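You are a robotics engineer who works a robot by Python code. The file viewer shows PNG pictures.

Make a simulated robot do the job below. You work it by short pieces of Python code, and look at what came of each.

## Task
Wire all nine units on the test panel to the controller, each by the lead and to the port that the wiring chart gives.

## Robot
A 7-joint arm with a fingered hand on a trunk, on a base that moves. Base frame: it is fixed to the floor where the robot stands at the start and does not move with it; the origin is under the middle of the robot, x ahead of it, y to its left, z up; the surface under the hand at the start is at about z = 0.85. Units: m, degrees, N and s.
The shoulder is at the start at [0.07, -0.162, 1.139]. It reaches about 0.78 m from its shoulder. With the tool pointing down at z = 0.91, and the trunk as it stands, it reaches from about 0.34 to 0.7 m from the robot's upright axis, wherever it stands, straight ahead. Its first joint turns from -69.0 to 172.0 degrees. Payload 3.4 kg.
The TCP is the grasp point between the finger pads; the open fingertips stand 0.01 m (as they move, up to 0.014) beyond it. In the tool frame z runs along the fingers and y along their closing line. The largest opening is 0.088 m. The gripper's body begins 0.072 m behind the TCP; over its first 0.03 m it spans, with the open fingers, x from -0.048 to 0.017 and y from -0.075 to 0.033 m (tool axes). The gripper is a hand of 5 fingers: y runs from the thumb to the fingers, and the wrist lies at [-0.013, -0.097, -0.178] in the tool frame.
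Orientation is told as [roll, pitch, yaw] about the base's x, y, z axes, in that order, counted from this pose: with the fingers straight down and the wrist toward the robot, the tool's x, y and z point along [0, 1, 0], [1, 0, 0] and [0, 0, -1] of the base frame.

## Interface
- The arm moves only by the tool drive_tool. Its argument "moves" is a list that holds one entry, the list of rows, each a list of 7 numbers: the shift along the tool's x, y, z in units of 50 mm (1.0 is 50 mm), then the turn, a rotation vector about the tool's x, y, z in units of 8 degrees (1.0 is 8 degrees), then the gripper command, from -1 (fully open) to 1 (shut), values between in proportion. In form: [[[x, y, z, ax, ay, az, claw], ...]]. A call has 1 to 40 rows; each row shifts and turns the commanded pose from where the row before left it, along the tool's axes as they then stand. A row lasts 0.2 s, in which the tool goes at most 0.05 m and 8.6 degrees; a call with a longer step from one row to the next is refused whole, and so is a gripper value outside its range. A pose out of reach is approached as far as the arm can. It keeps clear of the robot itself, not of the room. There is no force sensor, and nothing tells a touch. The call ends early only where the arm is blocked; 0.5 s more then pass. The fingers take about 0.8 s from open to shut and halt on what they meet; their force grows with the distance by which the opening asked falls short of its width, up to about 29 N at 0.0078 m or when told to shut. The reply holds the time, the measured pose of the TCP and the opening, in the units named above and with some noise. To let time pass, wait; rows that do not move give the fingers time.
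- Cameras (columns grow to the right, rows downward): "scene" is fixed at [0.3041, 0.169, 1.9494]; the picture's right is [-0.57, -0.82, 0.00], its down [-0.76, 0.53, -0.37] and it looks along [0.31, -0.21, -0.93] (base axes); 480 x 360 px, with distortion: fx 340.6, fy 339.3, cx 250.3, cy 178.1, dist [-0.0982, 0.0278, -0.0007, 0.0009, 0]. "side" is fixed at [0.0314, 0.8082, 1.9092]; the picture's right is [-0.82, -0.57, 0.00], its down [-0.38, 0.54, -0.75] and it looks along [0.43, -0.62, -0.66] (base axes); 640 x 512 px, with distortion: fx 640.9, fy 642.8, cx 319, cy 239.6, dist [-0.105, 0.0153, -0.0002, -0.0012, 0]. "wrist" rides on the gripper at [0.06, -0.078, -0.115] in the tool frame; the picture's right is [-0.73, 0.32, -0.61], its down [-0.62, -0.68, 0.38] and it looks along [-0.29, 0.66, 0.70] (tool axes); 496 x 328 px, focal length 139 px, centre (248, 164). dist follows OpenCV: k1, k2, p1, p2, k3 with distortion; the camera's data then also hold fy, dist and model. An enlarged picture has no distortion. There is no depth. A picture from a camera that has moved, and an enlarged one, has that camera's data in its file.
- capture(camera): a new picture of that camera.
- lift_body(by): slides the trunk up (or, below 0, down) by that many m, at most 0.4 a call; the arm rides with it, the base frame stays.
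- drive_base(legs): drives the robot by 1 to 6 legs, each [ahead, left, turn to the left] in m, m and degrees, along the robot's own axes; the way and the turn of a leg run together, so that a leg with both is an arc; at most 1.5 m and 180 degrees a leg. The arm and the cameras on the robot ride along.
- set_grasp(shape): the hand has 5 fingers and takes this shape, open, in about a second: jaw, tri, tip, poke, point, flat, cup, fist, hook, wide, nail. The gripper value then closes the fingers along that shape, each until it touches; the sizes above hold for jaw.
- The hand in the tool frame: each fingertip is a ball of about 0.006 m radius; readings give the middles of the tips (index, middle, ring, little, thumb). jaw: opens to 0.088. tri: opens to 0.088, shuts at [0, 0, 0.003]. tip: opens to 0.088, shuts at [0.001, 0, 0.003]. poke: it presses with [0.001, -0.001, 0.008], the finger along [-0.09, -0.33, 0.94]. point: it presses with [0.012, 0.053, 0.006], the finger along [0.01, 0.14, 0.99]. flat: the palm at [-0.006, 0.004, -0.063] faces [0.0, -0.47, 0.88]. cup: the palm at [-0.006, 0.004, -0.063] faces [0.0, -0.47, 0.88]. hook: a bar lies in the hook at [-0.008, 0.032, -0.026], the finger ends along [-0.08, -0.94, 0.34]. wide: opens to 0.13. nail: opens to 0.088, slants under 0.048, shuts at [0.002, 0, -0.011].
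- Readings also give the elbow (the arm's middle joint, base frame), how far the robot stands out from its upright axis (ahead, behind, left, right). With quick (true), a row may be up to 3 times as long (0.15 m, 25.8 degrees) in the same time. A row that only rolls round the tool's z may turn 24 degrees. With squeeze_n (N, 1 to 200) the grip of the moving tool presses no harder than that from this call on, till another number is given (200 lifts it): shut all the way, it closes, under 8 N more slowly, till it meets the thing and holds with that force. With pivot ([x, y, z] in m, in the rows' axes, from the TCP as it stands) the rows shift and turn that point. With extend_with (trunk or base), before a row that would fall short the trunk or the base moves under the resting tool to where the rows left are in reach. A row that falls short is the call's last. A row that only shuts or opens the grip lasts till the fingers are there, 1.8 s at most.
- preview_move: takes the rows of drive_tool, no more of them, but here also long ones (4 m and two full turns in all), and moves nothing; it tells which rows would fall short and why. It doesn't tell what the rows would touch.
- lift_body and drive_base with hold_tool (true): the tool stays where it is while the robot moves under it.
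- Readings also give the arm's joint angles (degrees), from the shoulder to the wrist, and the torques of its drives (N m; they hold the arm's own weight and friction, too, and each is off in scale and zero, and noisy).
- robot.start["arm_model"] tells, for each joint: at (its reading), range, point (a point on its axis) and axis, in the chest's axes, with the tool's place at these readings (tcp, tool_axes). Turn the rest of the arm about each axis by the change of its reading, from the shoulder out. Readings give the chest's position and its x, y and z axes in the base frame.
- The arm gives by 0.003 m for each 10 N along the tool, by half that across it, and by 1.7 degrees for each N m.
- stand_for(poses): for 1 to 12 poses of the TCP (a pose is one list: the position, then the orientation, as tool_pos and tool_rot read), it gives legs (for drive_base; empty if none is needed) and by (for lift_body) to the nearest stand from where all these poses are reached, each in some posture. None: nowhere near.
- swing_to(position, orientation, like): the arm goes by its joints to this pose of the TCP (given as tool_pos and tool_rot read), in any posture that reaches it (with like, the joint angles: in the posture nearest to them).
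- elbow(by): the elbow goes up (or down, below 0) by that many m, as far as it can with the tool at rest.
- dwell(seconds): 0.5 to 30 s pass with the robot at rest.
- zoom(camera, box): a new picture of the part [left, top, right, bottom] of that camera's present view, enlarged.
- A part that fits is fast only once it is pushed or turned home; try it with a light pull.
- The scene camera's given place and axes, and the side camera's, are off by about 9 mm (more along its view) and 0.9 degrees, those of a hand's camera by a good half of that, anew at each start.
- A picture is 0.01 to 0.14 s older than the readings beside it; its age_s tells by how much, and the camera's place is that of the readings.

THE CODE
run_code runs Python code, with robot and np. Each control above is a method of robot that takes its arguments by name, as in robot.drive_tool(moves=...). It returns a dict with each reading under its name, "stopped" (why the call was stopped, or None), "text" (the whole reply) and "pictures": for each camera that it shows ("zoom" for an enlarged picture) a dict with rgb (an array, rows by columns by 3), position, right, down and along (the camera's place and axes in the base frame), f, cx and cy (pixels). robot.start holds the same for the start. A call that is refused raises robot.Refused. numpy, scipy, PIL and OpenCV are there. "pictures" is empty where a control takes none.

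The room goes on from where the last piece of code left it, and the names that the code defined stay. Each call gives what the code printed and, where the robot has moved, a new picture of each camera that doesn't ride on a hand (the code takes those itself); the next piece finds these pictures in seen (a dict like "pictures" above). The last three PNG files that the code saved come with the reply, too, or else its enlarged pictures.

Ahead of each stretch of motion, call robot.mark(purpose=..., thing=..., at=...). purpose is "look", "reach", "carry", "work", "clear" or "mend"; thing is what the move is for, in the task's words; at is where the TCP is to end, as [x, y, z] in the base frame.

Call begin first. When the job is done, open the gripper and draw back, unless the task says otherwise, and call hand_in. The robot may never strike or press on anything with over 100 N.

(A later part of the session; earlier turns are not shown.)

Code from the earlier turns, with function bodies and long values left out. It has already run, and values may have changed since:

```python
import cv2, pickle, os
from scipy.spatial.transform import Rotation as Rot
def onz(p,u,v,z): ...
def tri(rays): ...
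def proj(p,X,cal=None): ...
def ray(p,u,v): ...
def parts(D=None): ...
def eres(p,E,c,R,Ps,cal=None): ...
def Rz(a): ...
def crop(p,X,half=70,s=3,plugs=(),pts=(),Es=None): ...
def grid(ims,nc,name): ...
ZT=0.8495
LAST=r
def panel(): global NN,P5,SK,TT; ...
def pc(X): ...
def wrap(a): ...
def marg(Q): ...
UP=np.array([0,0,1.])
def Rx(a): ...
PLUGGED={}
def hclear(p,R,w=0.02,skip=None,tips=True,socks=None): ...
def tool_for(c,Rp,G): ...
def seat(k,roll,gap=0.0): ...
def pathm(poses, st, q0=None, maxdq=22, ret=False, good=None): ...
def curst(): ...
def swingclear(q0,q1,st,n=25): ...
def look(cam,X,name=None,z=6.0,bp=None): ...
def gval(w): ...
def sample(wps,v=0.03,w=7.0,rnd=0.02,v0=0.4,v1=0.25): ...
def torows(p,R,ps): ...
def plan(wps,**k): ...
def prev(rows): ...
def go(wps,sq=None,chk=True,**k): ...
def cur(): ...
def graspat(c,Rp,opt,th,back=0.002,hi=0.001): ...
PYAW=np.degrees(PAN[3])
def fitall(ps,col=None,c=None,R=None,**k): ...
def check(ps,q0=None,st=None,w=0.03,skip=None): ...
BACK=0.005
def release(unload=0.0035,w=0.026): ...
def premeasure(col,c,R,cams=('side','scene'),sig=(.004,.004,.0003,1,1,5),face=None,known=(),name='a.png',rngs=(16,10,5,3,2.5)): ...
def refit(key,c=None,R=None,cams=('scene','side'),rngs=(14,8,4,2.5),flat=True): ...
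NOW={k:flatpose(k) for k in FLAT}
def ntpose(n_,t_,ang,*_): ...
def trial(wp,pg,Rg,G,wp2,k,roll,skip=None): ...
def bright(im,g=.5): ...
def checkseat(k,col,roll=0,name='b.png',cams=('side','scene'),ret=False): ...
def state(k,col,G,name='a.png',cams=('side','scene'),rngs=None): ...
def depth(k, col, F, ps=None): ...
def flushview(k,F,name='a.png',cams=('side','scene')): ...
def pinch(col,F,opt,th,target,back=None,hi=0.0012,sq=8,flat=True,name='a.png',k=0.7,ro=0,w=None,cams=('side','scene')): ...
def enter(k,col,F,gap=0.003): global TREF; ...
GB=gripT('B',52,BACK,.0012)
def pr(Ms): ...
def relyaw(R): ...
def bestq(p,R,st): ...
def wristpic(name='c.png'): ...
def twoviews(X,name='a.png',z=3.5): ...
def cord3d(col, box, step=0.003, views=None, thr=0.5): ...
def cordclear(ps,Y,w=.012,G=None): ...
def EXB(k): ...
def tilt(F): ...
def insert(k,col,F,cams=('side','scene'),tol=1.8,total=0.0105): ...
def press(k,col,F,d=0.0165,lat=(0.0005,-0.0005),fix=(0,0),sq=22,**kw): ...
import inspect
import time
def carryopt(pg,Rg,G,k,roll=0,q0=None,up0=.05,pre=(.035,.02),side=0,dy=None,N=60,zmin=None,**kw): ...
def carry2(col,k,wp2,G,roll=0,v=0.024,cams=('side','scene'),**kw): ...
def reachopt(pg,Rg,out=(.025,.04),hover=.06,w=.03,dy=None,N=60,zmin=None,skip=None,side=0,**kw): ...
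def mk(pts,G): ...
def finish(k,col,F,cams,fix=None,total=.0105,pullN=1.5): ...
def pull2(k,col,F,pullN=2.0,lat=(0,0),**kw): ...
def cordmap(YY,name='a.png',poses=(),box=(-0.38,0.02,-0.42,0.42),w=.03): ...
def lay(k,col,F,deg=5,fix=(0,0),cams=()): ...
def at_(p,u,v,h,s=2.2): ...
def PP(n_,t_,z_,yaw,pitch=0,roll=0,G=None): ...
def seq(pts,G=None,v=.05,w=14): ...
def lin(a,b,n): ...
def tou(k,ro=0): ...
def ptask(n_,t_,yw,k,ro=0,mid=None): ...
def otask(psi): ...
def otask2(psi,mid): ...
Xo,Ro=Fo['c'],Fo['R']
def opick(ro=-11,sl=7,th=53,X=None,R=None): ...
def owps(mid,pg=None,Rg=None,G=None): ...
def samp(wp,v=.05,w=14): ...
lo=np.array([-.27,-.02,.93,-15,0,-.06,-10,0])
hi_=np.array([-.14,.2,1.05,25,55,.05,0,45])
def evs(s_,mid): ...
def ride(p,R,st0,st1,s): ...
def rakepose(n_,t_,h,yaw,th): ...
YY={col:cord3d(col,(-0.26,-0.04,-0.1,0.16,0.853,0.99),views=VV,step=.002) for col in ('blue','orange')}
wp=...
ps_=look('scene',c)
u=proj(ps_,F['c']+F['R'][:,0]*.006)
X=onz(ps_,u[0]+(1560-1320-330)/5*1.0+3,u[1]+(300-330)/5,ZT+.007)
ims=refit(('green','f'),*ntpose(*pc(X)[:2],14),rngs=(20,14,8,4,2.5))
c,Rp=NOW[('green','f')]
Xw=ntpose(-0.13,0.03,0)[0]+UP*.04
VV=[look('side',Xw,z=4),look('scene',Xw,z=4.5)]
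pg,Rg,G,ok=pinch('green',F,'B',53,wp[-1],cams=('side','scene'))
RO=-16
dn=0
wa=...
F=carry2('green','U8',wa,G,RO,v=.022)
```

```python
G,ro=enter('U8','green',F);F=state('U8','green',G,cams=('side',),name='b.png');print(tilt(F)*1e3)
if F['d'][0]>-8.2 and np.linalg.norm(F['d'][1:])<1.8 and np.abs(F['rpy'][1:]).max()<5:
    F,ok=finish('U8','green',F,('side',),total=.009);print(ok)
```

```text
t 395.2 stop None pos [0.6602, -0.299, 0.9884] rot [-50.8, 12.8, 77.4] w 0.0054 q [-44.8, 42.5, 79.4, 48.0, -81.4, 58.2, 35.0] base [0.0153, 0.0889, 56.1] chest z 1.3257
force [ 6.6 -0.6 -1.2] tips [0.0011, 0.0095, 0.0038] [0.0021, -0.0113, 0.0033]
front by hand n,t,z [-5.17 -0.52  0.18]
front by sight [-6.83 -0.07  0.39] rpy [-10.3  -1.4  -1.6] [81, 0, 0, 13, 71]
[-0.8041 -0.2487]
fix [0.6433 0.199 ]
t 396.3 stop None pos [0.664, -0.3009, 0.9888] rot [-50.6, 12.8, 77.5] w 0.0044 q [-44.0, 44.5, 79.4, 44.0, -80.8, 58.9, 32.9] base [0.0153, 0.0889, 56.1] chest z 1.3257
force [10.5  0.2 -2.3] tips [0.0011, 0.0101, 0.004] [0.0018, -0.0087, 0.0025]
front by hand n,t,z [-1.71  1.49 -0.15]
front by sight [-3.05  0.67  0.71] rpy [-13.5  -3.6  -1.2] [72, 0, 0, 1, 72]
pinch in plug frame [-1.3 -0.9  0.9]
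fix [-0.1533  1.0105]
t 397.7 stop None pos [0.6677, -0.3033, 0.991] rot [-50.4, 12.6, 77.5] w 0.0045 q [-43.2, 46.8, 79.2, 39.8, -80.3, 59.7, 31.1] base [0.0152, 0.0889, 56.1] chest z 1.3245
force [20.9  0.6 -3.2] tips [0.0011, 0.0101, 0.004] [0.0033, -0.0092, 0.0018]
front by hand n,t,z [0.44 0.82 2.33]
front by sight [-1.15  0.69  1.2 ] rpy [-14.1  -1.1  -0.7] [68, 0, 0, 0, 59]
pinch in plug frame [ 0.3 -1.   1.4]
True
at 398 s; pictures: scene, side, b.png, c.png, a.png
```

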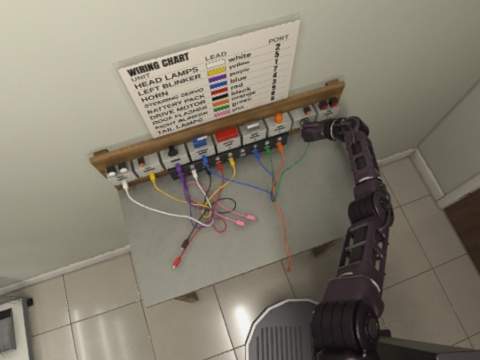

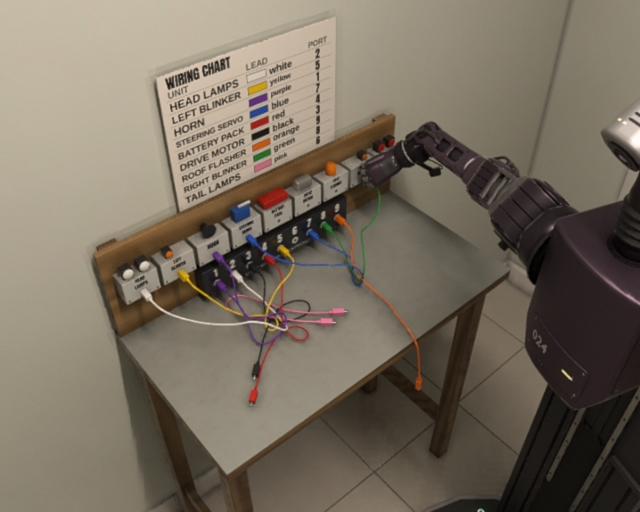

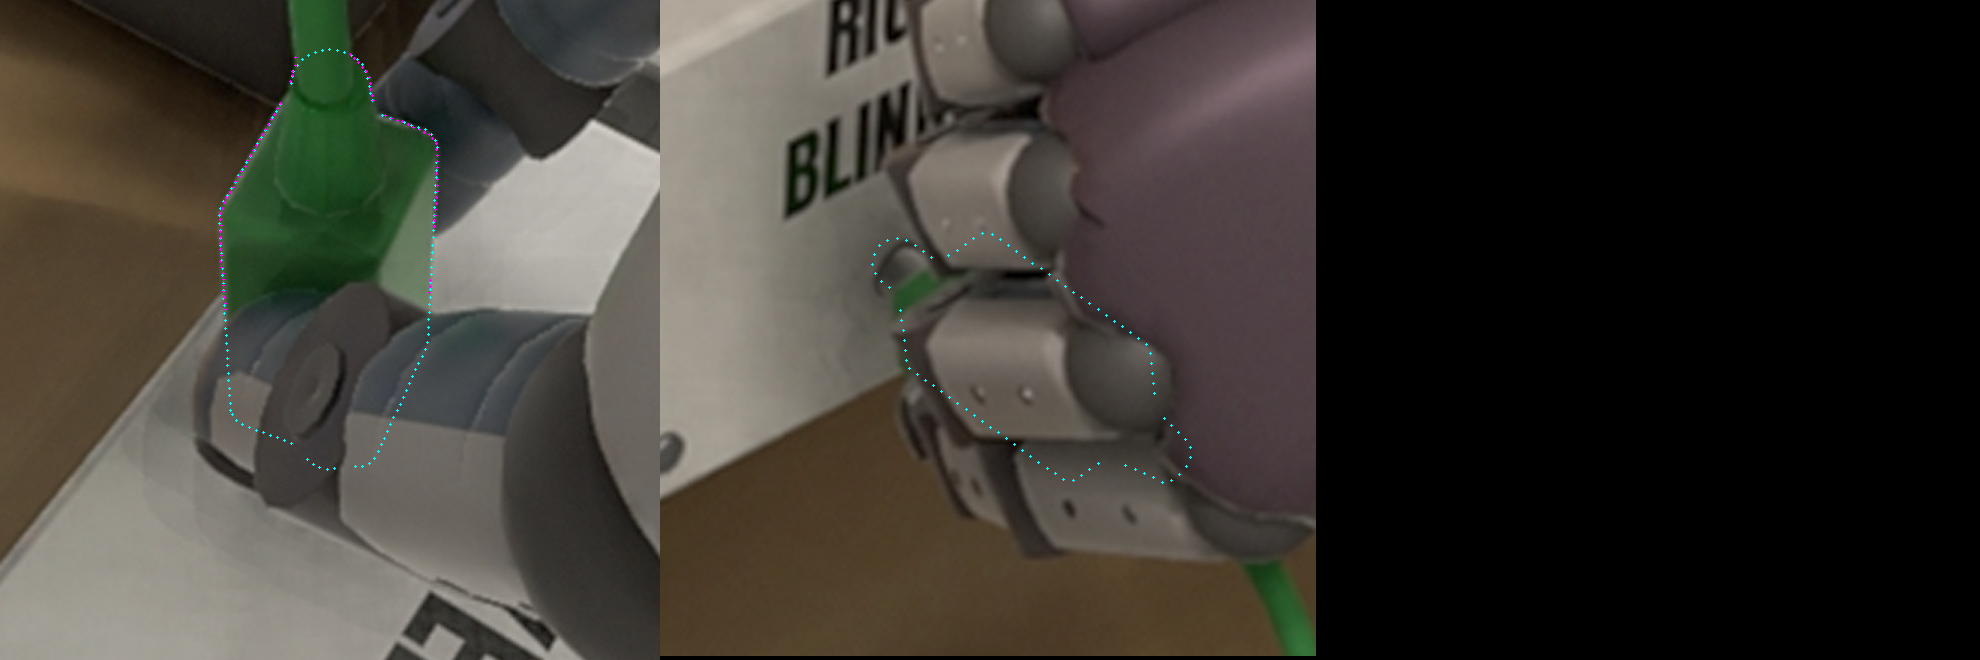

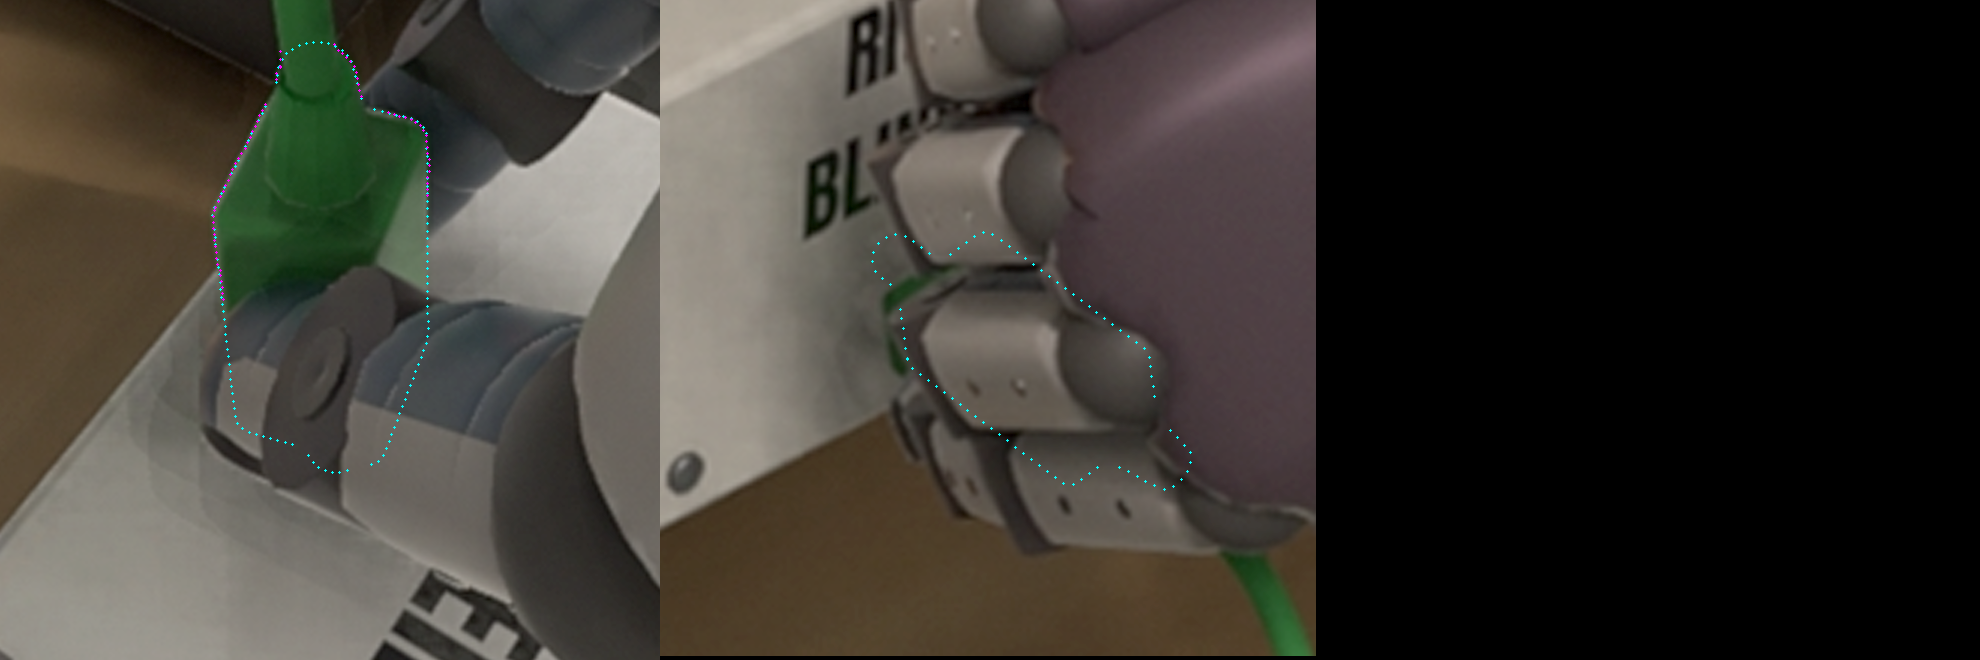

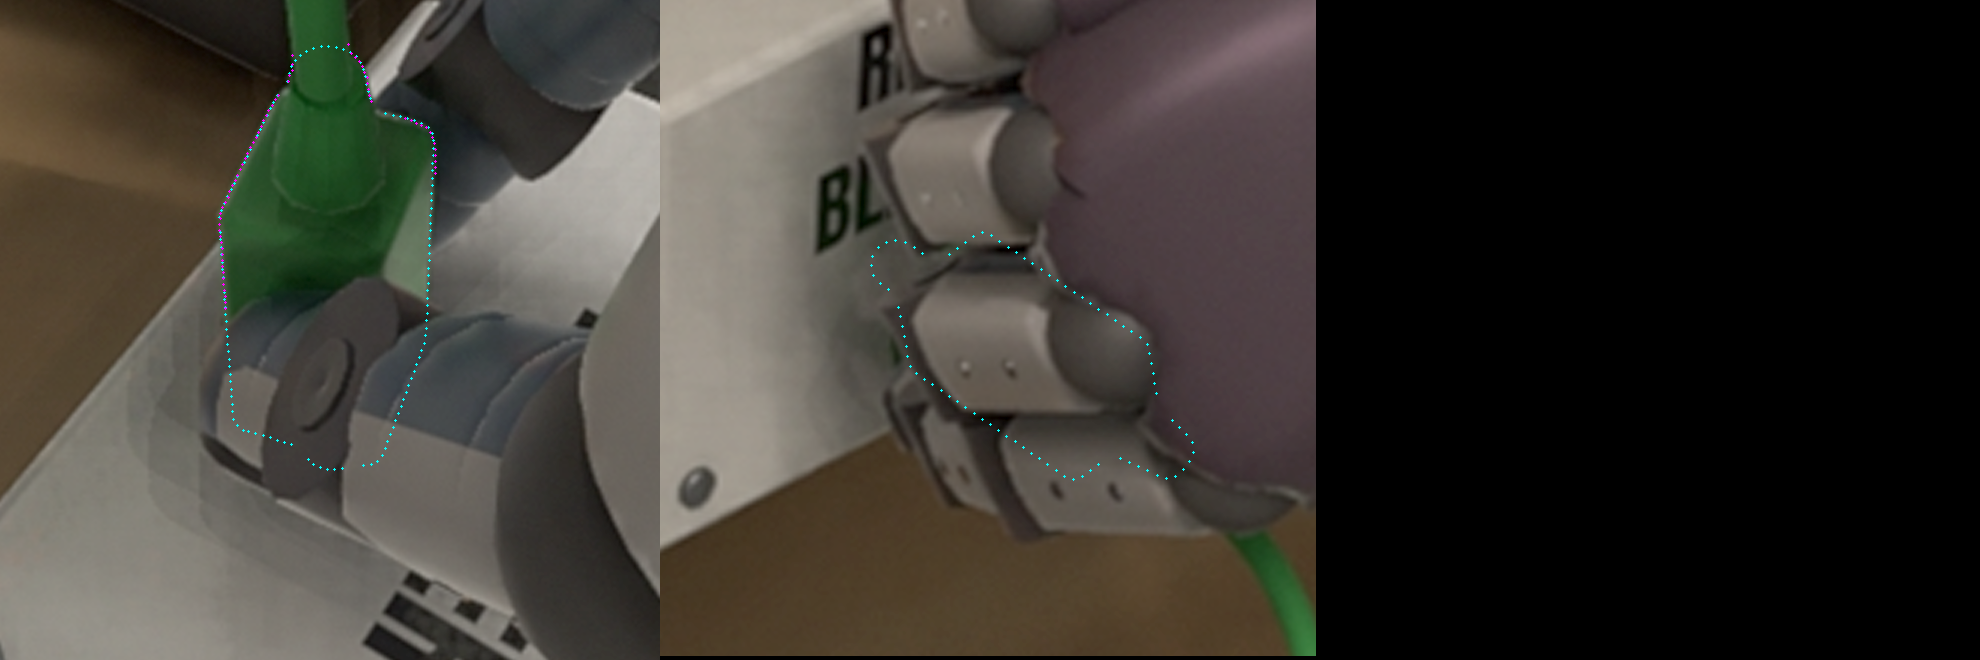

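```python
F=pull2('U8','green',F,pullN=2.5,lat=(-.0005,.0003),cams=('side',),rngs=(8,5,2.5));depth('U8','green',F);flushview('U8',F,'c.png')
a=look('side',Xo);b=look('scene',Xo)
grid([bright(a['rgb'],.6),bright(cv2.resize(b['rgb'],(640,480)),.6)],2,'b.png')
```

```text
t 398.8 stop None pos [0.6653, -0.3007, 0.9907] rot [-50.8, 12.8, 77.4] w 0.0037 q [-45.0, 43.2, 79.2, 47.2, -80.8, 57.9, 34.8] base [0.0157, 0.0887, 56.1] chest z 1.3259
pull force [-2.7 -2.6  0.1]
front by hand n,t,z [0.15 0.58 0.82]
front by sight [-1.19  0.33  1.03] rpy [-13.7  -0.8  -1.6] [70, 0, 0, 0, 68]
on-axis fit: front [-0.65 -0.38  0.47] rpy [-13.   -0.   -0.7]
at 399 s; pictures: scene, side, a.png, c.png, b.png
```

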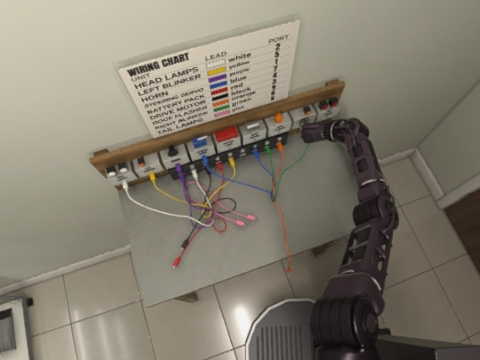

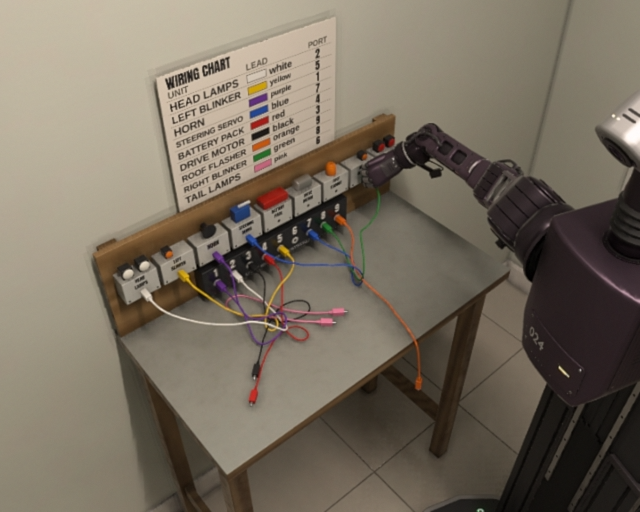

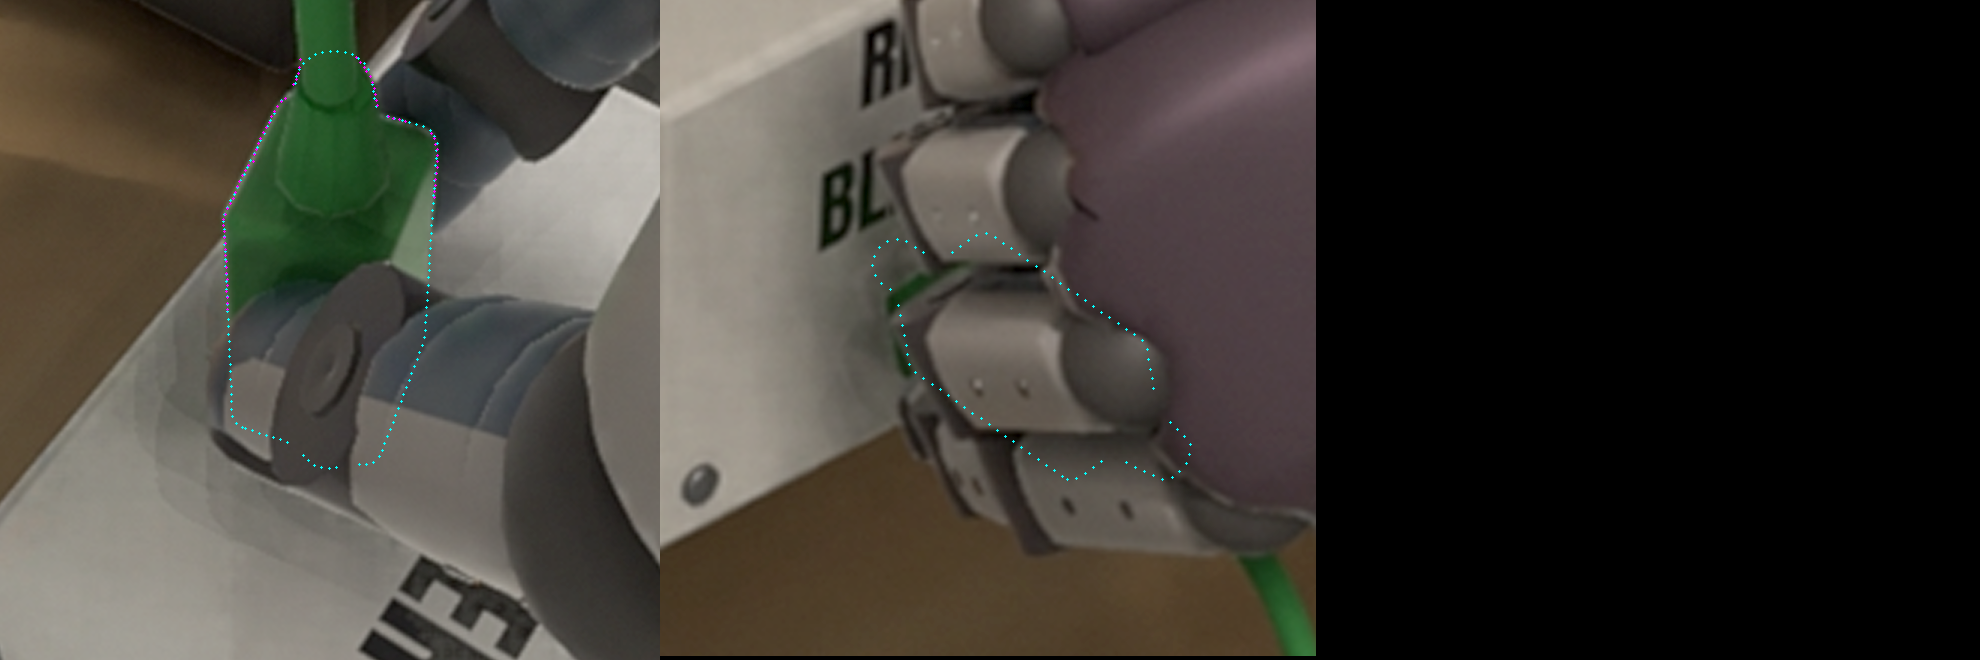

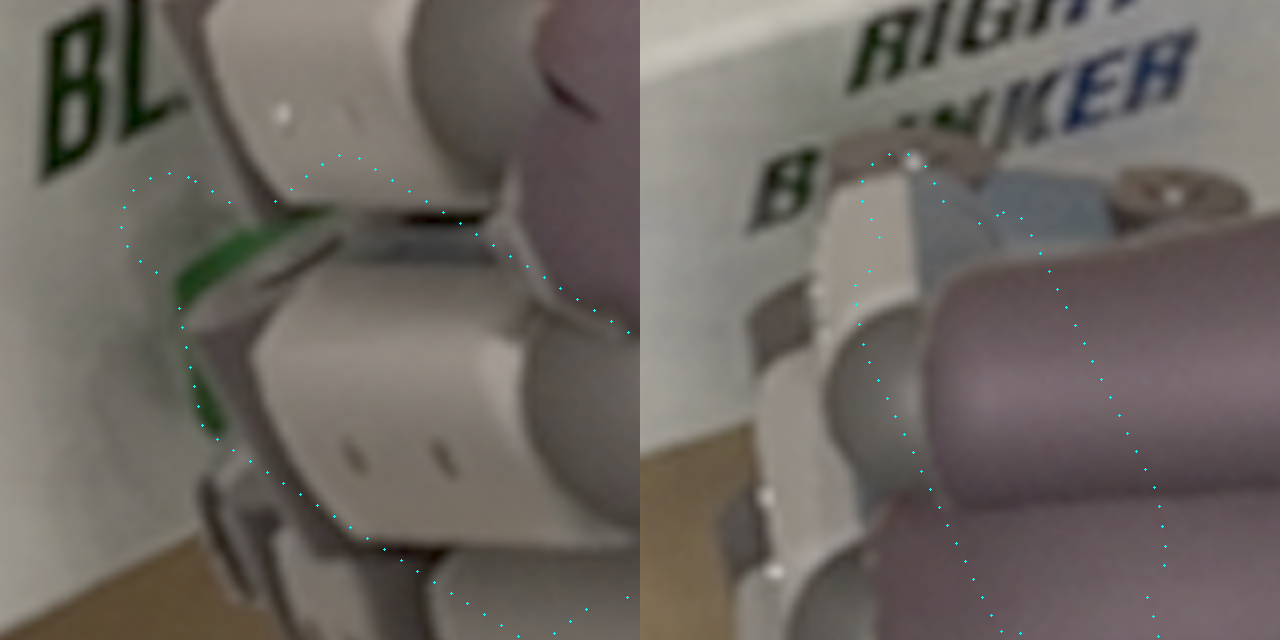

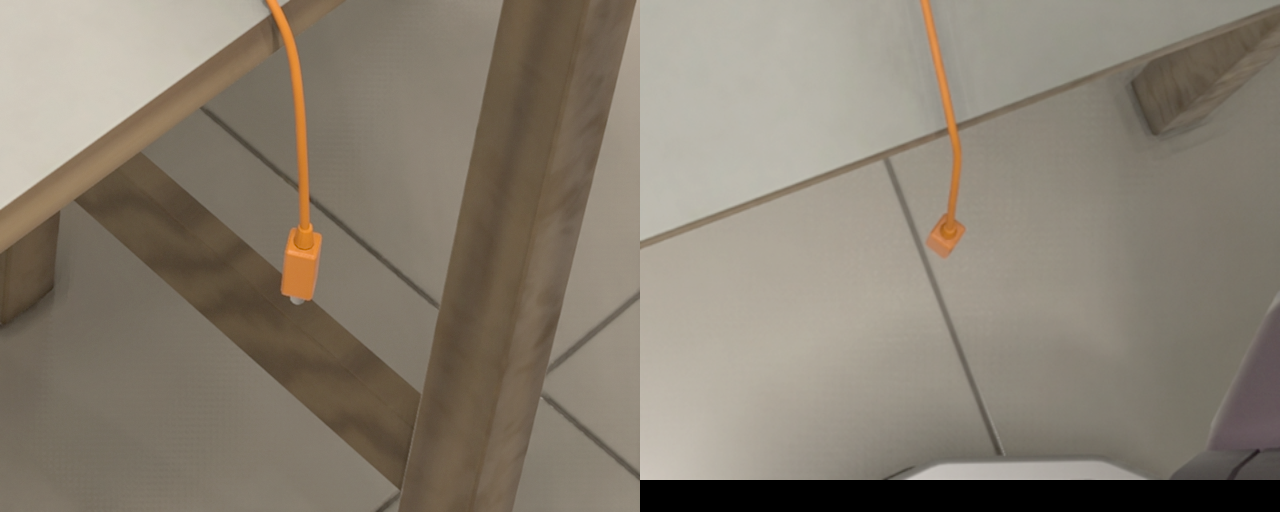

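```python
PLUGGED['U8']='green'
Xo,er=tri([ray(a,302,264),ray(b,306*.75,237*.75)])
R0=Rz(PYAW+120)@Rot.from_euler('y',82,degrees=True).as_matrix();Fo=fitall([a,b],'orange',Xo,R0,sig=(.004,.004,.004,15,8,8),rngs=(8,5,3,2.5),quiet=True)
Xo,Ro=Fo['c'],Fo['R'];uh=lambda R_:round(wrap(np.degrees(np.arctan2(R_[1,2],R_[0,2]))-PYAW));print(pc(Xo).round(4),'up heading',uh(Ro),'axis',(Ro[:,0]@np.c_[NN,TT,UP]).round(2))
grid([bright(crop(p_,Xo,60,5,[(Xo,Ro)]),.6) for p_ in (a,b)],2,'a.png')
st=curst()
for ro in (0,-8,-15,-22,-82,-90):
    print(ro,uh(Ro@Rx(ro)),[(sl,th,round(float(hclear(*opick(ro,sl,th)[:2],.035)[0]),3),bestq(*opick(ro,sl,th)[:2],st)[0]) for sl in (0,-10,-18) for th in (48,54)])
```

```text
[-0.3999  0.0693  0.7355] up heading 125 axis [-0.06 -0.03 -1.  ]
0 125 [(0, 48, -0.028, 20), (0, 54, -0.024, 23), (-10, 48, -0.004, 24), (-10, 54, -0.002, 26), (-18, 48, 0.014, 26), (-18, 54, 0.014, 28)]
-8 133 [(0, 48, -0.008, 20), (0, 54, -0.01, 23), (-10, 48, 0.014, 23), (-10, 54, 0.012, 25), (-18, 48, 0.03, 24), (-18, 54, 0.027, 25)]
-15 140 [(0, 48, 0.006, 17), (0, 54, 0.005, 20), (-10, 48, 0.022, 21), (-10, 54, 0.022, 23), (-18, 48, 0.035, 21), (-18, 54, 0.033, 25)]
-22 147 [(0, 48, 0.009, 17), (0, 54, 0.009, 19), (-10, 48, 0.027, 19), (-10, 54, 0.024, 21), (-18, 48, 0.039, 18), (-18, 54, 0.035, 22)]
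-82 -152 [(0, 48, 0.045, -99), (0, 54, 0.038, -99), (-10, 48, 0.045, -99), (-10, 54, 0.038, -99), (-18, 48, 0.046, 20), (-18, 54, 0.039, 17)]
-90 -144 [(0, 48, 0.039, -99), (0, 54, 0.033, -99), (-10, 48, 0.039, -99), (-10, 54, 0.032, 20), (-18, 48, 0.04, 21), (-18, 54, 0.034, 19)]
at 399 s; pictures: a.png
```

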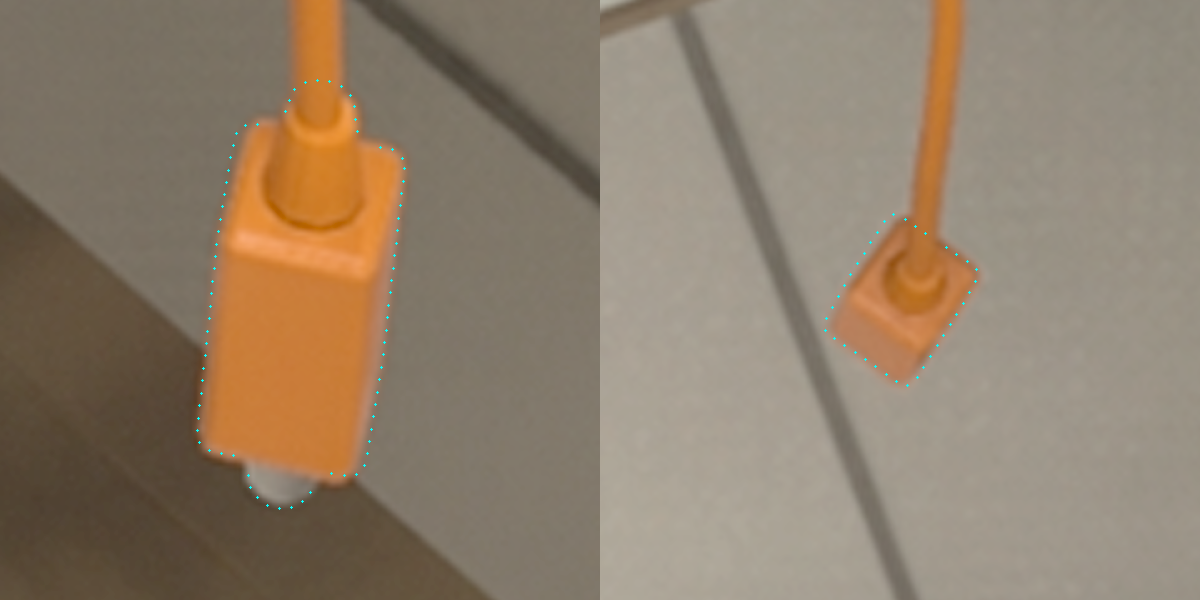

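```python
sc_=[]
for rr in (0,90):
    F_=fitall([a,b],'orange',Xo,Ro@Rx(rr),sig=(.002,.002,.002,10,5,5),rngs=(5,3,2.5),quiet=True);sc_.append(F_);print(rr,[np.abs(eres(p_,E,F_['c'],F_['R'],parts())).mean().round(2) for p_,E in F_['Es']],uh(F_['R']@Rx(-rr)),pc(F_['c']).round(4))
pg,Rg,G=opick(-10,-11,53);print(np.round(hclear(pg,Rg,.036),3));q=pc(Xo);PSI=135
def mids(mid,G):
    b=(q[0]-.012,q[1],0.86,PSI-mid[4]*.3,68);c_=(-0.355,q[1]+mid[5],0.935,PSI-mid[4],mid[7]);m=(mid[0],mid[1],mid[2],PSI*.45,mid[3]);return b,c_,m
def oreach(mid):
    p,R=cur();b,c_,m=mids(mid,G);d=(-0.07,0.22,1.035,0,0,-12);hv=pg-Rg[:,2]*.03
    return [(p-NN*.02+UP*.035,R,gval(.024))]+[(*PP(*x,G=G),gval(.036)) for x in lin(d,m,2)+lin(m,c_,2)+[b]]+[(hv+UP*.03-NN*.004,Rg),(hv,Rg)]
def ocarry(mid,pg,Rg,G,ro0=0):
    b,c_,m=mids(mid,G);d,e=tou('U7',mid[6])
    return [(pg+UP*.045-NN*.006,Rg)]+[PP(*x[:5],(x[5] if len(x)>5 else 0)+ro0,G=G) for x in [b,c_]+lin(c_,m,2)+lin(m,d,2)+[(-0.048,e[1],e[2]+.002,0,0,mid[6])]]+[tool_for(*seat('U7',mid[6]+ro0,.019),G)]
def optmid(fn,start,q0,T=15,end=(),w=.036,seed=0):
    rng=np.random.default_rng(seed);out=[];t0=time.time();st=curst()
    while time.time()-t0<T:
        mid=np.clip(out[rng.integers(min(3,len(out)))][2]+rng.normal(size=8)*(hi_-lo)*.12,lo,hi_) if len(out)>15 and rng.random()<.75 else rng.uniform(lo,hi_)
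        wp=[start]+fn(mid);P=samp(wp+list(end),v=.04,w=10);m=pathm(P,st,q0=q0,maxdq=26)
        if m<=0:continue
        L=sum(np.linalg.norm(x[0]-y[0]) for x,y in zip(P,P[1:]));out.append((min(m,20)-20*L-.03*abs(mid[3]),m,mid,L));out.sort(key=lambda x:-x[0])
    return out
OR=optmid(oreach,cur(),np.array(LAST['joint angles']),end=[(pg,Rg)])
for s_,m,mid,L in OR[:3]:
    wp=oreach(mid);ps,rows=plan(wp,v=.03);qs=check(ps+[(pg,Rg,0)],w=.036,skip='U8');print(round(m),round(L,2),mid.round(2),prev(rows))
OC=optmid(lambda m_:ocarry(m_,pg,Rg,G),(pg,Rg),qs[-1],end=[tool_for(*seat('U7',-10,-.012),G)])
for s_,m,mid,L in OC[:3]:print(round(m),round(L,2),mid.round(2))
wp=oreach(OR[0][2]);trial(wp,pg,Rg,G,ocarry(OC[0][2],pg,Rg,G),'U7',OC[0][2][6],skip='U8')
```

```text
0 [np.float64(0.64), np.float64(0.74)] 129 [-0.4001  0.0692  0.7357]
90 [np.float64(0.25), np.float64(0.41)] 122 [-0.3999  0.0694  0.7353]
[ 0.018 20.   ]
rows 33 clear 0.0163 sphere 5 row 0 margin 11 [  25.   51. -102.   85. -114.   65.   89.]
11 0.77 [-0.14 -0.02  0.93 -6.46 36.16 -0.02 -0.9  39.72] would fall short: row 21 (row 21: joint 1, 6 at its end (1 is at the shoulder); short by 0.008 m and 3.0 degrees; another posture of the arm reaches the last pose; with extend_with the robot looks for a place from which the rows are in reach)
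rows 33 clear 0.0165 sphere 5 row 0 margin 7 [  21.   51.  -95.   85. -116.   68.   87.]
11 0.78 [-0.14 -0.02  0.93 -9.02 37.42 -0.04  0.   45.  ] every row is in reach
rows 34 clear 0.0164 sphere 5 row 0 margin 10 [  25.   51. -102.   85. -114.   65.   89.]
10 0.77 [ -0.16  -0.02   0.93 -14.37  31.39  -0.04  -4.57  39.98] every row is in reach
21 0.61 [-0.26  0.06  0.98 22.37 55.   -0.01 -9.62 45.  ]
21 0.6 [-0.25  0.07  0.98 23.23 47.09 -0.02 -9.12 45.  ]
20 0.61 [-0.27  0.07  0.99 19.   55.   -0.02 -9.99 45.  ]
rows 32 clear 0.0165 sphere 5 row 0 margin 11 [  29.   52. -104.   93. -115.   68.   95.]
would fall short: row 21 (row 21: joint 1, 6 at its end (1 is at the shoulder); short by 0.008 m and 3.0 degrees; another posture of the arm reaches the last pose; with extend_with the robot looks for a place from which the rows are in reach)
rows 29 clear 0.0109 sphere 5 row 28 margin 1 [ 104.  127. -135.   68.   -4.   20.   11.]
33 every row is in reach
at 399 s; pictures: scene, side
```

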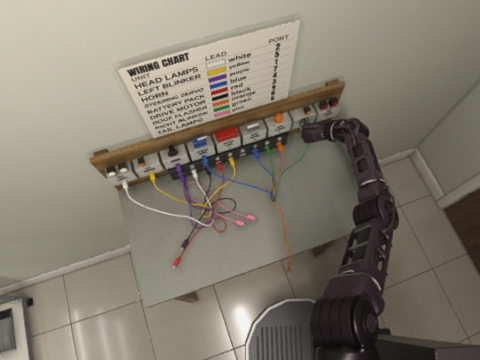

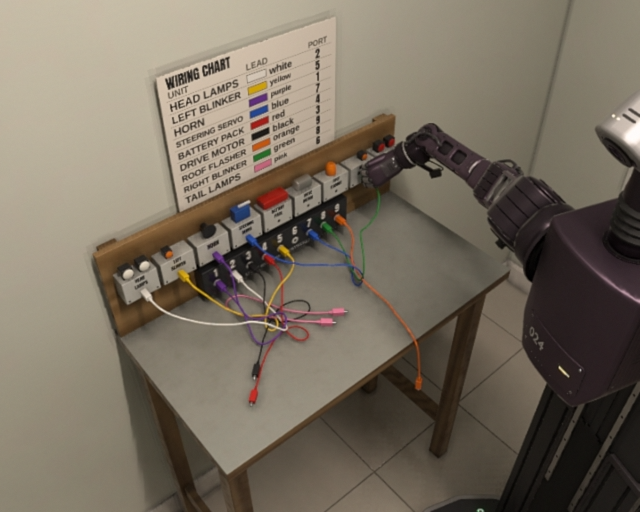

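```python
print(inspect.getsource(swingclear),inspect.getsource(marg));print([ (j['range']) for j in robot.start['arm_model']['joints']] if 'joints' in robot.start['arm_model'] else robot.start['arm_model'])
Ro=sc_[1]['R']@Rx(-90);Xo=sc_[1]['c'];pg,Rg,G=opick(-12,-11,53);print(np.round(hclear(pg,Rg,.036),3))
OC=optmid(lambda m_:ocarry(m_,pg,Rg,G),(pg,Rg),None,end=[tool_for(*seat('U7',-10,-.012),G)])
for s_,m,mid,L in OC[:1]:
    P=samp([(pg,Rg)]+ocarry(mid,pg,Rg,G),v=.04,w=10);m,qs=pathm(P,st,maxdq=26,ret=True,good=20);print(m,mid.round(2))
    for (p_,R_),q_ in zip(P,qs):print(pc(p_).round(2),q_.round().astype(int))
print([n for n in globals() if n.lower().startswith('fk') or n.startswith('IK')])
```

```text
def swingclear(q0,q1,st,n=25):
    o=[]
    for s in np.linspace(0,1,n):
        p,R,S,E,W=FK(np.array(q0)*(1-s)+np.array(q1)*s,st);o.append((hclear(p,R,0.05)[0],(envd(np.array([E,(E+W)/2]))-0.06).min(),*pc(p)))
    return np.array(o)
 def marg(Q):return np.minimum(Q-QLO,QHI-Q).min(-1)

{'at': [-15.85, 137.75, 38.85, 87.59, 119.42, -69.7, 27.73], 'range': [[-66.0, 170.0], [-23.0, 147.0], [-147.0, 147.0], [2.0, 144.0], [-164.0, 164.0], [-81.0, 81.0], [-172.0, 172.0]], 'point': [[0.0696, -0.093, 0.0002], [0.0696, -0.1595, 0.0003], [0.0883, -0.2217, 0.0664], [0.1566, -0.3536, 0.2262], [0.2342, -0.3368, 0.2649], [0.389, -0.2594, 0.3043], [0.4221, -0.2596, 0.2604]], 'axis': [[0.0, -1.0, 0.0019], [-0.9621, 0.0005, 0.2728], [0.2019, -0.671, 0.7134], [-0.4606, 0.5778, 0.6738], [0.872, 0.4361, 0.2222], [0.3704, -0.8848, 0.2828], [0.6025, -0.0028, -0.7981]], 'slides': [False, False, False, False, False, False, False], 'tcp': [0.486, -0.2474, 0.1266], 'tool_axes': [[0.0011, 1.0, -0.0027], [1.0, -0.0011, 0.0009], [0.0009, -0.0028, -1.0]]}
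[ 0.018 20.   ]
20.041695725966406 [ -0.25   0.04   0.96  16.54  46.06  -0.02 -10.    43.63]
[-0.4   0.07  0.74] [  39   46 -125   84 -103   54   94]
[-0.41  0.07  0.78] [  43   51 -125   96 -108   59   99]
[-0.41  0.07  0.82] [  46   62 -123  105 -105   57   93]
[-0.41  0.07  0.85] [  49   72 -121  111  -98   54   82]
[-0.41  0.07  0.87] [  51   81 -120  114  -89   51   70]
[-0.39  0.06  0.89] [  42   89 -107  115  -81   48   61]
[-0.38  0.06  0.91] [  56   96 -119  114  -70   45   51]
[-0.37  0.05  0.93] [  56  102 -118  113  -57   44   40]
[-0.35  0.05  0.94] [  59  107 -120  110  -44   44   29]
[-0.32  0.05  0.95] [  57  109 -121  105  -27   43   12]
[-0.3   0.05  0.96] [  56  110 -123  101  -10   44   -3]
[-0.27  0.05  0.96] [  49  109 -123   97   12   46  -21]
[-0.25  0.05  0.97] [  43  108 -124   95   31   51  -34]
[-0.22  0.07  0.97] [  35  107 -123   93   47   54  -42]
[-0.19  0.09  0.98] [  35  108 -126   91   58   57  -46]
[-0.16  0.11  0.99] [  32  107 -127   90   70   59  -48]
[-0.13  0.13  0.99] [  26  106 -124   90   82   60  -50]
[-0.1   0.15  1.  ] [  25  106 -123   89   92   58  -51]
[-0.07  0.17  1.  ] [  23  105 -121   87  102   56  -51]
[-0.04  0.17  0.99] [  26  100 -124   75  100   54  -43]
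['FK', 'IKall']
at 399 s; pictures: none, as the robot has not moved
```

```python
MIDC=OC[0][2];p,R=cur();q0=np.array(LAST['joint angles'])
A_=(p-NN*.07+UP*.06,R);qa=check(sample([(p,R,0),A_]),skip='U8')[-1]
for i in (3,5,8):
    o=swingclear(qa,qs[i],st);print(i,'min hand clear %.3f elbow %.3f'%(o[:,0].min(),o[:,1].min()));print(o[::3].round(2))
# general rows: geodesic turn with two free via offsets
def gpath(A_,B_,x,n=12,long=False):
    w=Rot.from_matrix(B_[1]@A_[1].T).as_rotvec()
    if long:w=w*(1-2*np.pi/np.linalg.norm(w))
    out=[]
    for s in np.linspace(0,1,n+1)[1:]:
        b1=6.75*s*(1-s)**2;b2=6.75*s*s*(1-s);M=np.c_[NN,TT,UP]
        out.append((A_[0]+(B_[0]-A_[0])*s+M@(x[:3]*b1+x[3:6]*b2),Rot.from_rotvec(np.radians(x[6:9]*b1+x[9:12]*b2)).as_matrix()@Rot.from_rotvec(w*s).as_matrix()@A_[1]))
    return out
def optg(A_,B_,pre=(),post=(),q0=None,T=20,clear=.05,good=20,seed=0,extra=None,w=.036,long=False,n=12):
    rng=np.random.default_rng(seed);sc=np.r_[[.05]*6,[18]*6];out=[];t0=time.time();st=curst()
    while time.time()-t0<T:
        x=out[rng.integers(min(3,len(out)))][2]+rng.normal(size=12)*sc*rng.choice([.15,.4]) if len(out)>12 and rng.random()<.85 else rng.normal(size=12)*sc*rng.uniform(0,1.3)
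        mid=gpath(A_,B_,x,n,long);cl=min(hclear(a_,b_,w)[0] for a_,b_ in mid[1:-2])
        if cl<.015:continue
        P=samp(list(pre)+[A_]+mid+list(post),v=.04,w=10);m=pathm(P,st,q0=q0,maxdq=24)
        if m<=0:continue
        L=sum(np.linalg.norm(a_[0]-b_[0]) for a_,b_ in zip(P,P[1:]));out.append((min(m,good)-15*L-.25*len(P)-300*max(0,clear-cl)-(extra(mid) if extra else 0),m,x,L,cl,len(P)));out.sort(key=lambda a_:-a_[0])
    return out
hv=pg-Rg[:,2]*.03;A_=(p-NN*.02+UP*.035,R);B_=(hv+UP*.10-NN*.008,Rg);print('turn',np.degrees(Rot.from_matrix(Rg@R.T).magnitude()))
OG=optg(A_,B_,pre=[(p,R)],post=[(hv,Rg),(pg,Rg)],q0=q0,T=30)
for s_,m,x,L,cl,n_ in OG[:4]:
    wp=[(*A_,gval(.024))]+[(*a_,gval(.036)) for a_ in gpath(A_,B_,x)]+[(hv+UP*.02,Rg),(hv,Rg)];ps,rows=plan(wp);check(ps,w=.036,skip='U8');print(round(m),round(L,2),round(cl,3),n_,x.round(2),prev(rows))
```

```text
rows 5 clear 0.0208 sphere 5 row 0 margin 15 [-49.  28.  91.  80. -92.  66.  55.]
3 min hand clear 0.010 elbow 0.176
[[ 0.06  0.26 -0.09  0.26  1.05]
 [ 0.07  0.21 -0.11  0.06  0.97]
 [ 0.06  0.18 -0.18 -0.11  0.93]
 [ 0.05  0.18 -0.28 -0.21  0.91]
 [ 0.03  0.18 -0.37 -0.25  0.89]
 [ 0.03  0.18 -0.43 -0.22  0.87]
 [ 0.04  0.19 -0.45 -0.15  0.84]
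 [ 0.03  0.2  -0.44 -0.05  0.83]
 [ 0.01  0.21 -0.41  0.07  0.85]]
5 min hand clear 0.026 elbow 0.210
[[ 0.06  0.26 -0.09  0.26  1.05]
 [ 0.07  0.22 -0.09  0.05  0.99]
 [ 0.07  0.21 -0.15 -0.11  0.97]
 [ 0.1   0.21 -0.23 -0.22  0.96]
 [ 0.08  0.22 -0.31 -0.25  0.95]
 [ 0.06  0.23 -0.36 -0.22  0.92]
 [ 0.04  0.24 -0.38 -0.15  0.9 ]
 [ 0.03  0.25 -0.38 -0.05  0.88]
 [ 0.03  0.26 -0.39  0.06  0.89]]
8 min hand clear 0.044 elbow 0.207
[[ 0.06  0.26 -0.09  0.26  1.05]
 [ 0.06  0.22 -0.08  0.02  1.01]
 [ 0.07  0.21 -0.15 -0.16  1.02]
 [ 0.14  0.21 -0.23 -0.26  1.03]
 [ 0.15  0.22 -0.3  -0.28  1.02]
 [ 0.12  0.23 -0.32 -0.24  0.99]
 [ 0.1   0.24 -0.32 -0.16  0.97]
 [ 0.09  0.24 -0.31 -0.05  0.95]
 [ 0.08  0.27 -0.35  0.05  0.94]]
turn 130.15936172203044
rows 27 clear 0.0166 sphere 5 row 0 margin 7 [  34.   50. -112.   92. -111.   65.   97.]
5 0.77 0.037 21 [  0.05  -0.07  -0.04   0.03  -0.12   0.02 -11.45   2.15  -1.49   3.98  13.67 -14.93] every row is in reach
rows 30 clear 0.0165 sphere 5 row 0 margin 4 [  26.   52. -100.   92. -115.   71.   94.]
3 0.74 0.034 23 [  0.03  -0.03   0.03   0.02  -0.13   0.01 -10.47  -2.44  27.58   7.13  -0.11 -29.54] every row is in reach
rows 31 clear 0.0166 sphere 5 row 0 margin 1 [  26.   52. -100.   92. -115.   71.   94.]
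0 0.63 0.029 23 [ -0.02  -0.01   0.    -0.01  -0.     0.    -1.15   1.24 -31.55   5.85 -18.62 -28.73] every row is in reach
at 399 s; pictures: scene, side
```

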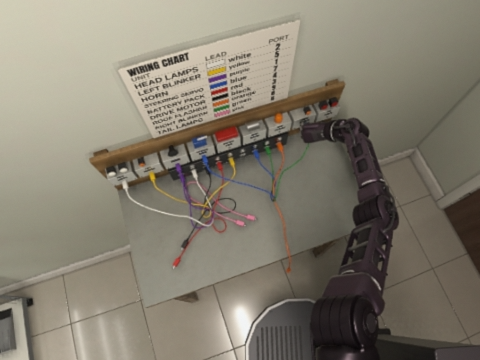

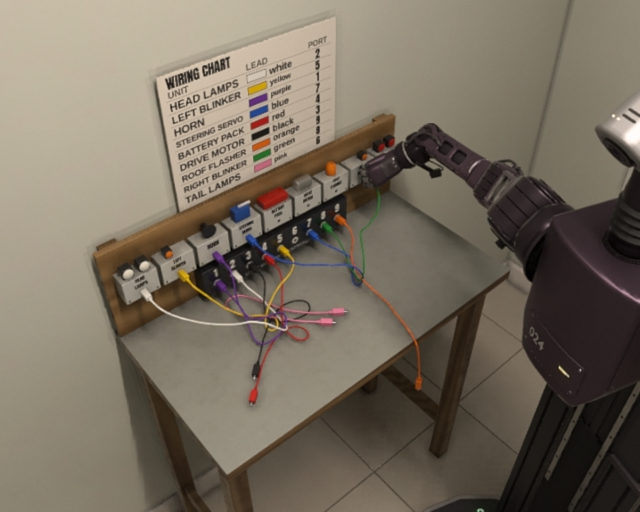

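```python
def oreach2(x):
    b=(q[0]-.014,q[1]+x[12],0.875,PSI-x[6]*.3,68,0);c_=(x[13],q[1]+x[7],x[8],PSI-x[6],x[9],x[10]);m=(x[0],x[1],x[2],x[3],x[4],x[5]);d=(-0.075,0.215,1.035,x[11],0,-12)
    return [(p-NN*.02+UP*.035,R,gval(.024))]+[(*PP(*a_,G=G),gval(.036)) for a_ in [d]+lin(d,m,2)+lin(m,c_,2)+[b]]+[(hv+UP*.03-NN*.004,Rg),(hv,Rg)]
lo2=np.array([-.2,-.16,.99,0,-25,-25,0,-.14,.93,10,-20,-15,-.04,-.39]);hi2=np.array([-.09,.08,1.08,80,25,25,65,.03,1.02,60,20,15,.01,-.3])
def optx(fn,lo_,hi_2,start,q0,T=30,end=(),seed=0,good=20,pen=None):
    rng=np.random.default_rng(seed);out=[];t0=time.time();st=curst();n=len(lo_)
    while time.time()-t0<T:
        x=np.clip(out[rng.integers(min(3,len(out)))][2]+rng.normal(size=n)*(hi_2-lo_)*rng.choice([.05,.15]),lo_,hi_2) if len(out)>12 and rng.random()<.85 else rng.uniform(lo_,hi_2)
        P=samp([start]+fn(x)+list(end),v=.04,w=10);m=pathm(P,st,q0=q0,maxdq=24)
        if m<=0:continue
        L=sum(np.linalg.norm(a_[0]-b_[0]) for a_,b_ in zip(P,P[1:]));out.append((min(m,good)-12*L-.1*len(P)-(pen(P) if pen else 0),m,x,L));out.sort(key=lambda a_:-a_[0])
    return out
O2=optx(oreach2,lo2,hi2,(p,R),q0,T=45,end=[(pg,Rg)])
Yc=np.array([ntpose(-0.05-.12*s,-0.086+.16*s,0)[0]+UP*(.128-.08*s) for s in np.linspace(0,1,30)]+[ntpose(-0.04-.15*s,0.2575-.15*s,0)[0]+UP*(.128-.09*s) for s in np.linspace(0,1,30)])
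for s_,m,x,L in O2[:5]:
    wp=oreach2(x);ps,rows=plan(wp);qq=check(ps,w=.036,skip='U8');print(round(m),round(L,2),x.round(2),cordclear(ps[3:],Yc,.036),prev(rows)[:100])
```

```text
rows 41 clear 0.0166 sphere 5 row 0 margin 16 [  38.   49. -118.   92. -109.   62.   98.]
17 0.81 [ -0.2   -0.04   1.01  17.4  -21.03 -11.14  63.6   -0.14   0.93  51.41  19.25  13.33  -0.03  -0.3 ] (np.float64(0.0585), 5, 0) every row is in reach
rows 40 clear 0.0166 sphere 5 row 0 margin 16 [  38.   49. -118.   92. -109.   62.   98.]
16 0.8 [ -0.2   -0.     1.02  14.26 -20.18 -19.06  65.    -0.14   0.93  45.89  18.6    9.87  -0.03  -0.3 ] (np.float64(0.0593), 5, 0) every row is in reach
rows 41 clear 0.0165 sphere 5 row 0 margin 15 [  38.   49. -118.   92. -109.   62.   98.]
16 0.82 [ -0.19  -0.04   1.01  14.14 -21.71  -9.39  59.92  -0.14   0.93  49.94  20.    14.52  -0.03  -0.3 ] (np.float64(0.0583), 5, 0) every row is in reach
rows 40 clear 0.0165 sphere 5 row 0 margin 15 [  38.   49. -118.   92. -109.   62.   98.]
16 0.8 [ -0.2   -0.01   1.01  18.64 -17.53 -17.74  65.    -0.14   0.93  47.23  20.    10.91  -0.03  -0.3 ] (np.float64(0.0587), 5, 0) every row is in reach
rows 40 clear 0.0166 sphere 5 row 0 margin 15 [  38.   49. -118.   92. -109.   62.   98.]
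16 0.82 [ -0.18  -0.05   1.    15.33 -19.02 -11.12  57.76  -0.14   0.93  46.39  17.62  13.2   -0.03  -0.3 ] (np.float64(0.0586), 5, 0) every row is in reach
at 399 s; pictures: scene, side
```

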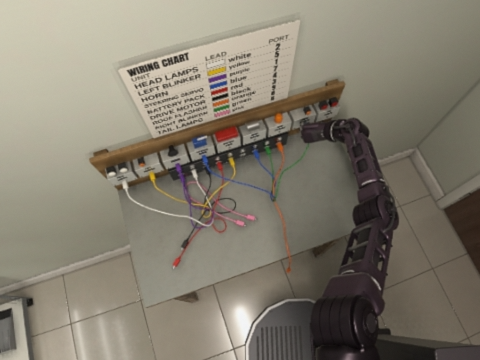

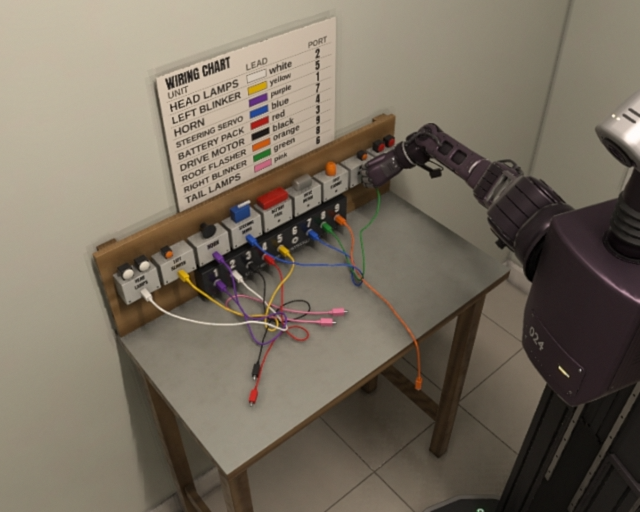

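```python
x=O2[1][2];wp=oreach2(x);ps,rows=plan(wp,v=.032,w=7.5)
Xw=Xo+UP*.08;VV=[look('side',Xw,z=4),look('scene',Xw,z=4)];Yo=cord3d('orange',(-0.43,-0.30,0.04,0.11,0.755,0.88),views=VV,step=.002)
Q=np.array([pc(y) for y in Yo]);print([Q[np.abs(Q[:,2]-z_)<.002].mean(0).round(3).tolist() for z_ in (.77,.8,.83,.85)])
cl=cordclear(ps,Yo,.036);hc=min((hclear(a_,b_,.036)[0],i) for i,(a_,b_,g) in enumerate(ps) if i>3);print(len(rows),cl,hc,cordclear([(pg,Rg,0)],Yo,.036));t=prev(rows);print(t)
if t.startswith('every') and cl[0]>.003 and hc[0]>.012 and len(rows)<=40:
    release(0.0015,0.024)
    robot.mark(purpose='mend',thing='free plug of the orange lead, hanging over the table edge',at=[float(a_) for a_ in pg])
    if go(wp,v=.032,w=7.5):
        Fc=checkseat('U8','green',-13,name='b.png');wristpic('c.png')
        F=premeasure('orange',Xo,Ro@Rx(90),cams=(),sig=(.0007,.0007,.0007,5,2,2))
```

```text
[[-0.399, 0.066, 0.77], [-0.396, 0.065, 0.8], [-0.391, 0.064, 0.83], [-0.38, 0.066, 0.85]]
38 (np.float64(0.0024), 5, 34) (np.float64(0.019463755420770515), 33) (np.float64(0.003), 8, 0)
every row is in reach
at 399 s; pictures: scene, side, 2381_zoom.png, 2382_zoom.png
```

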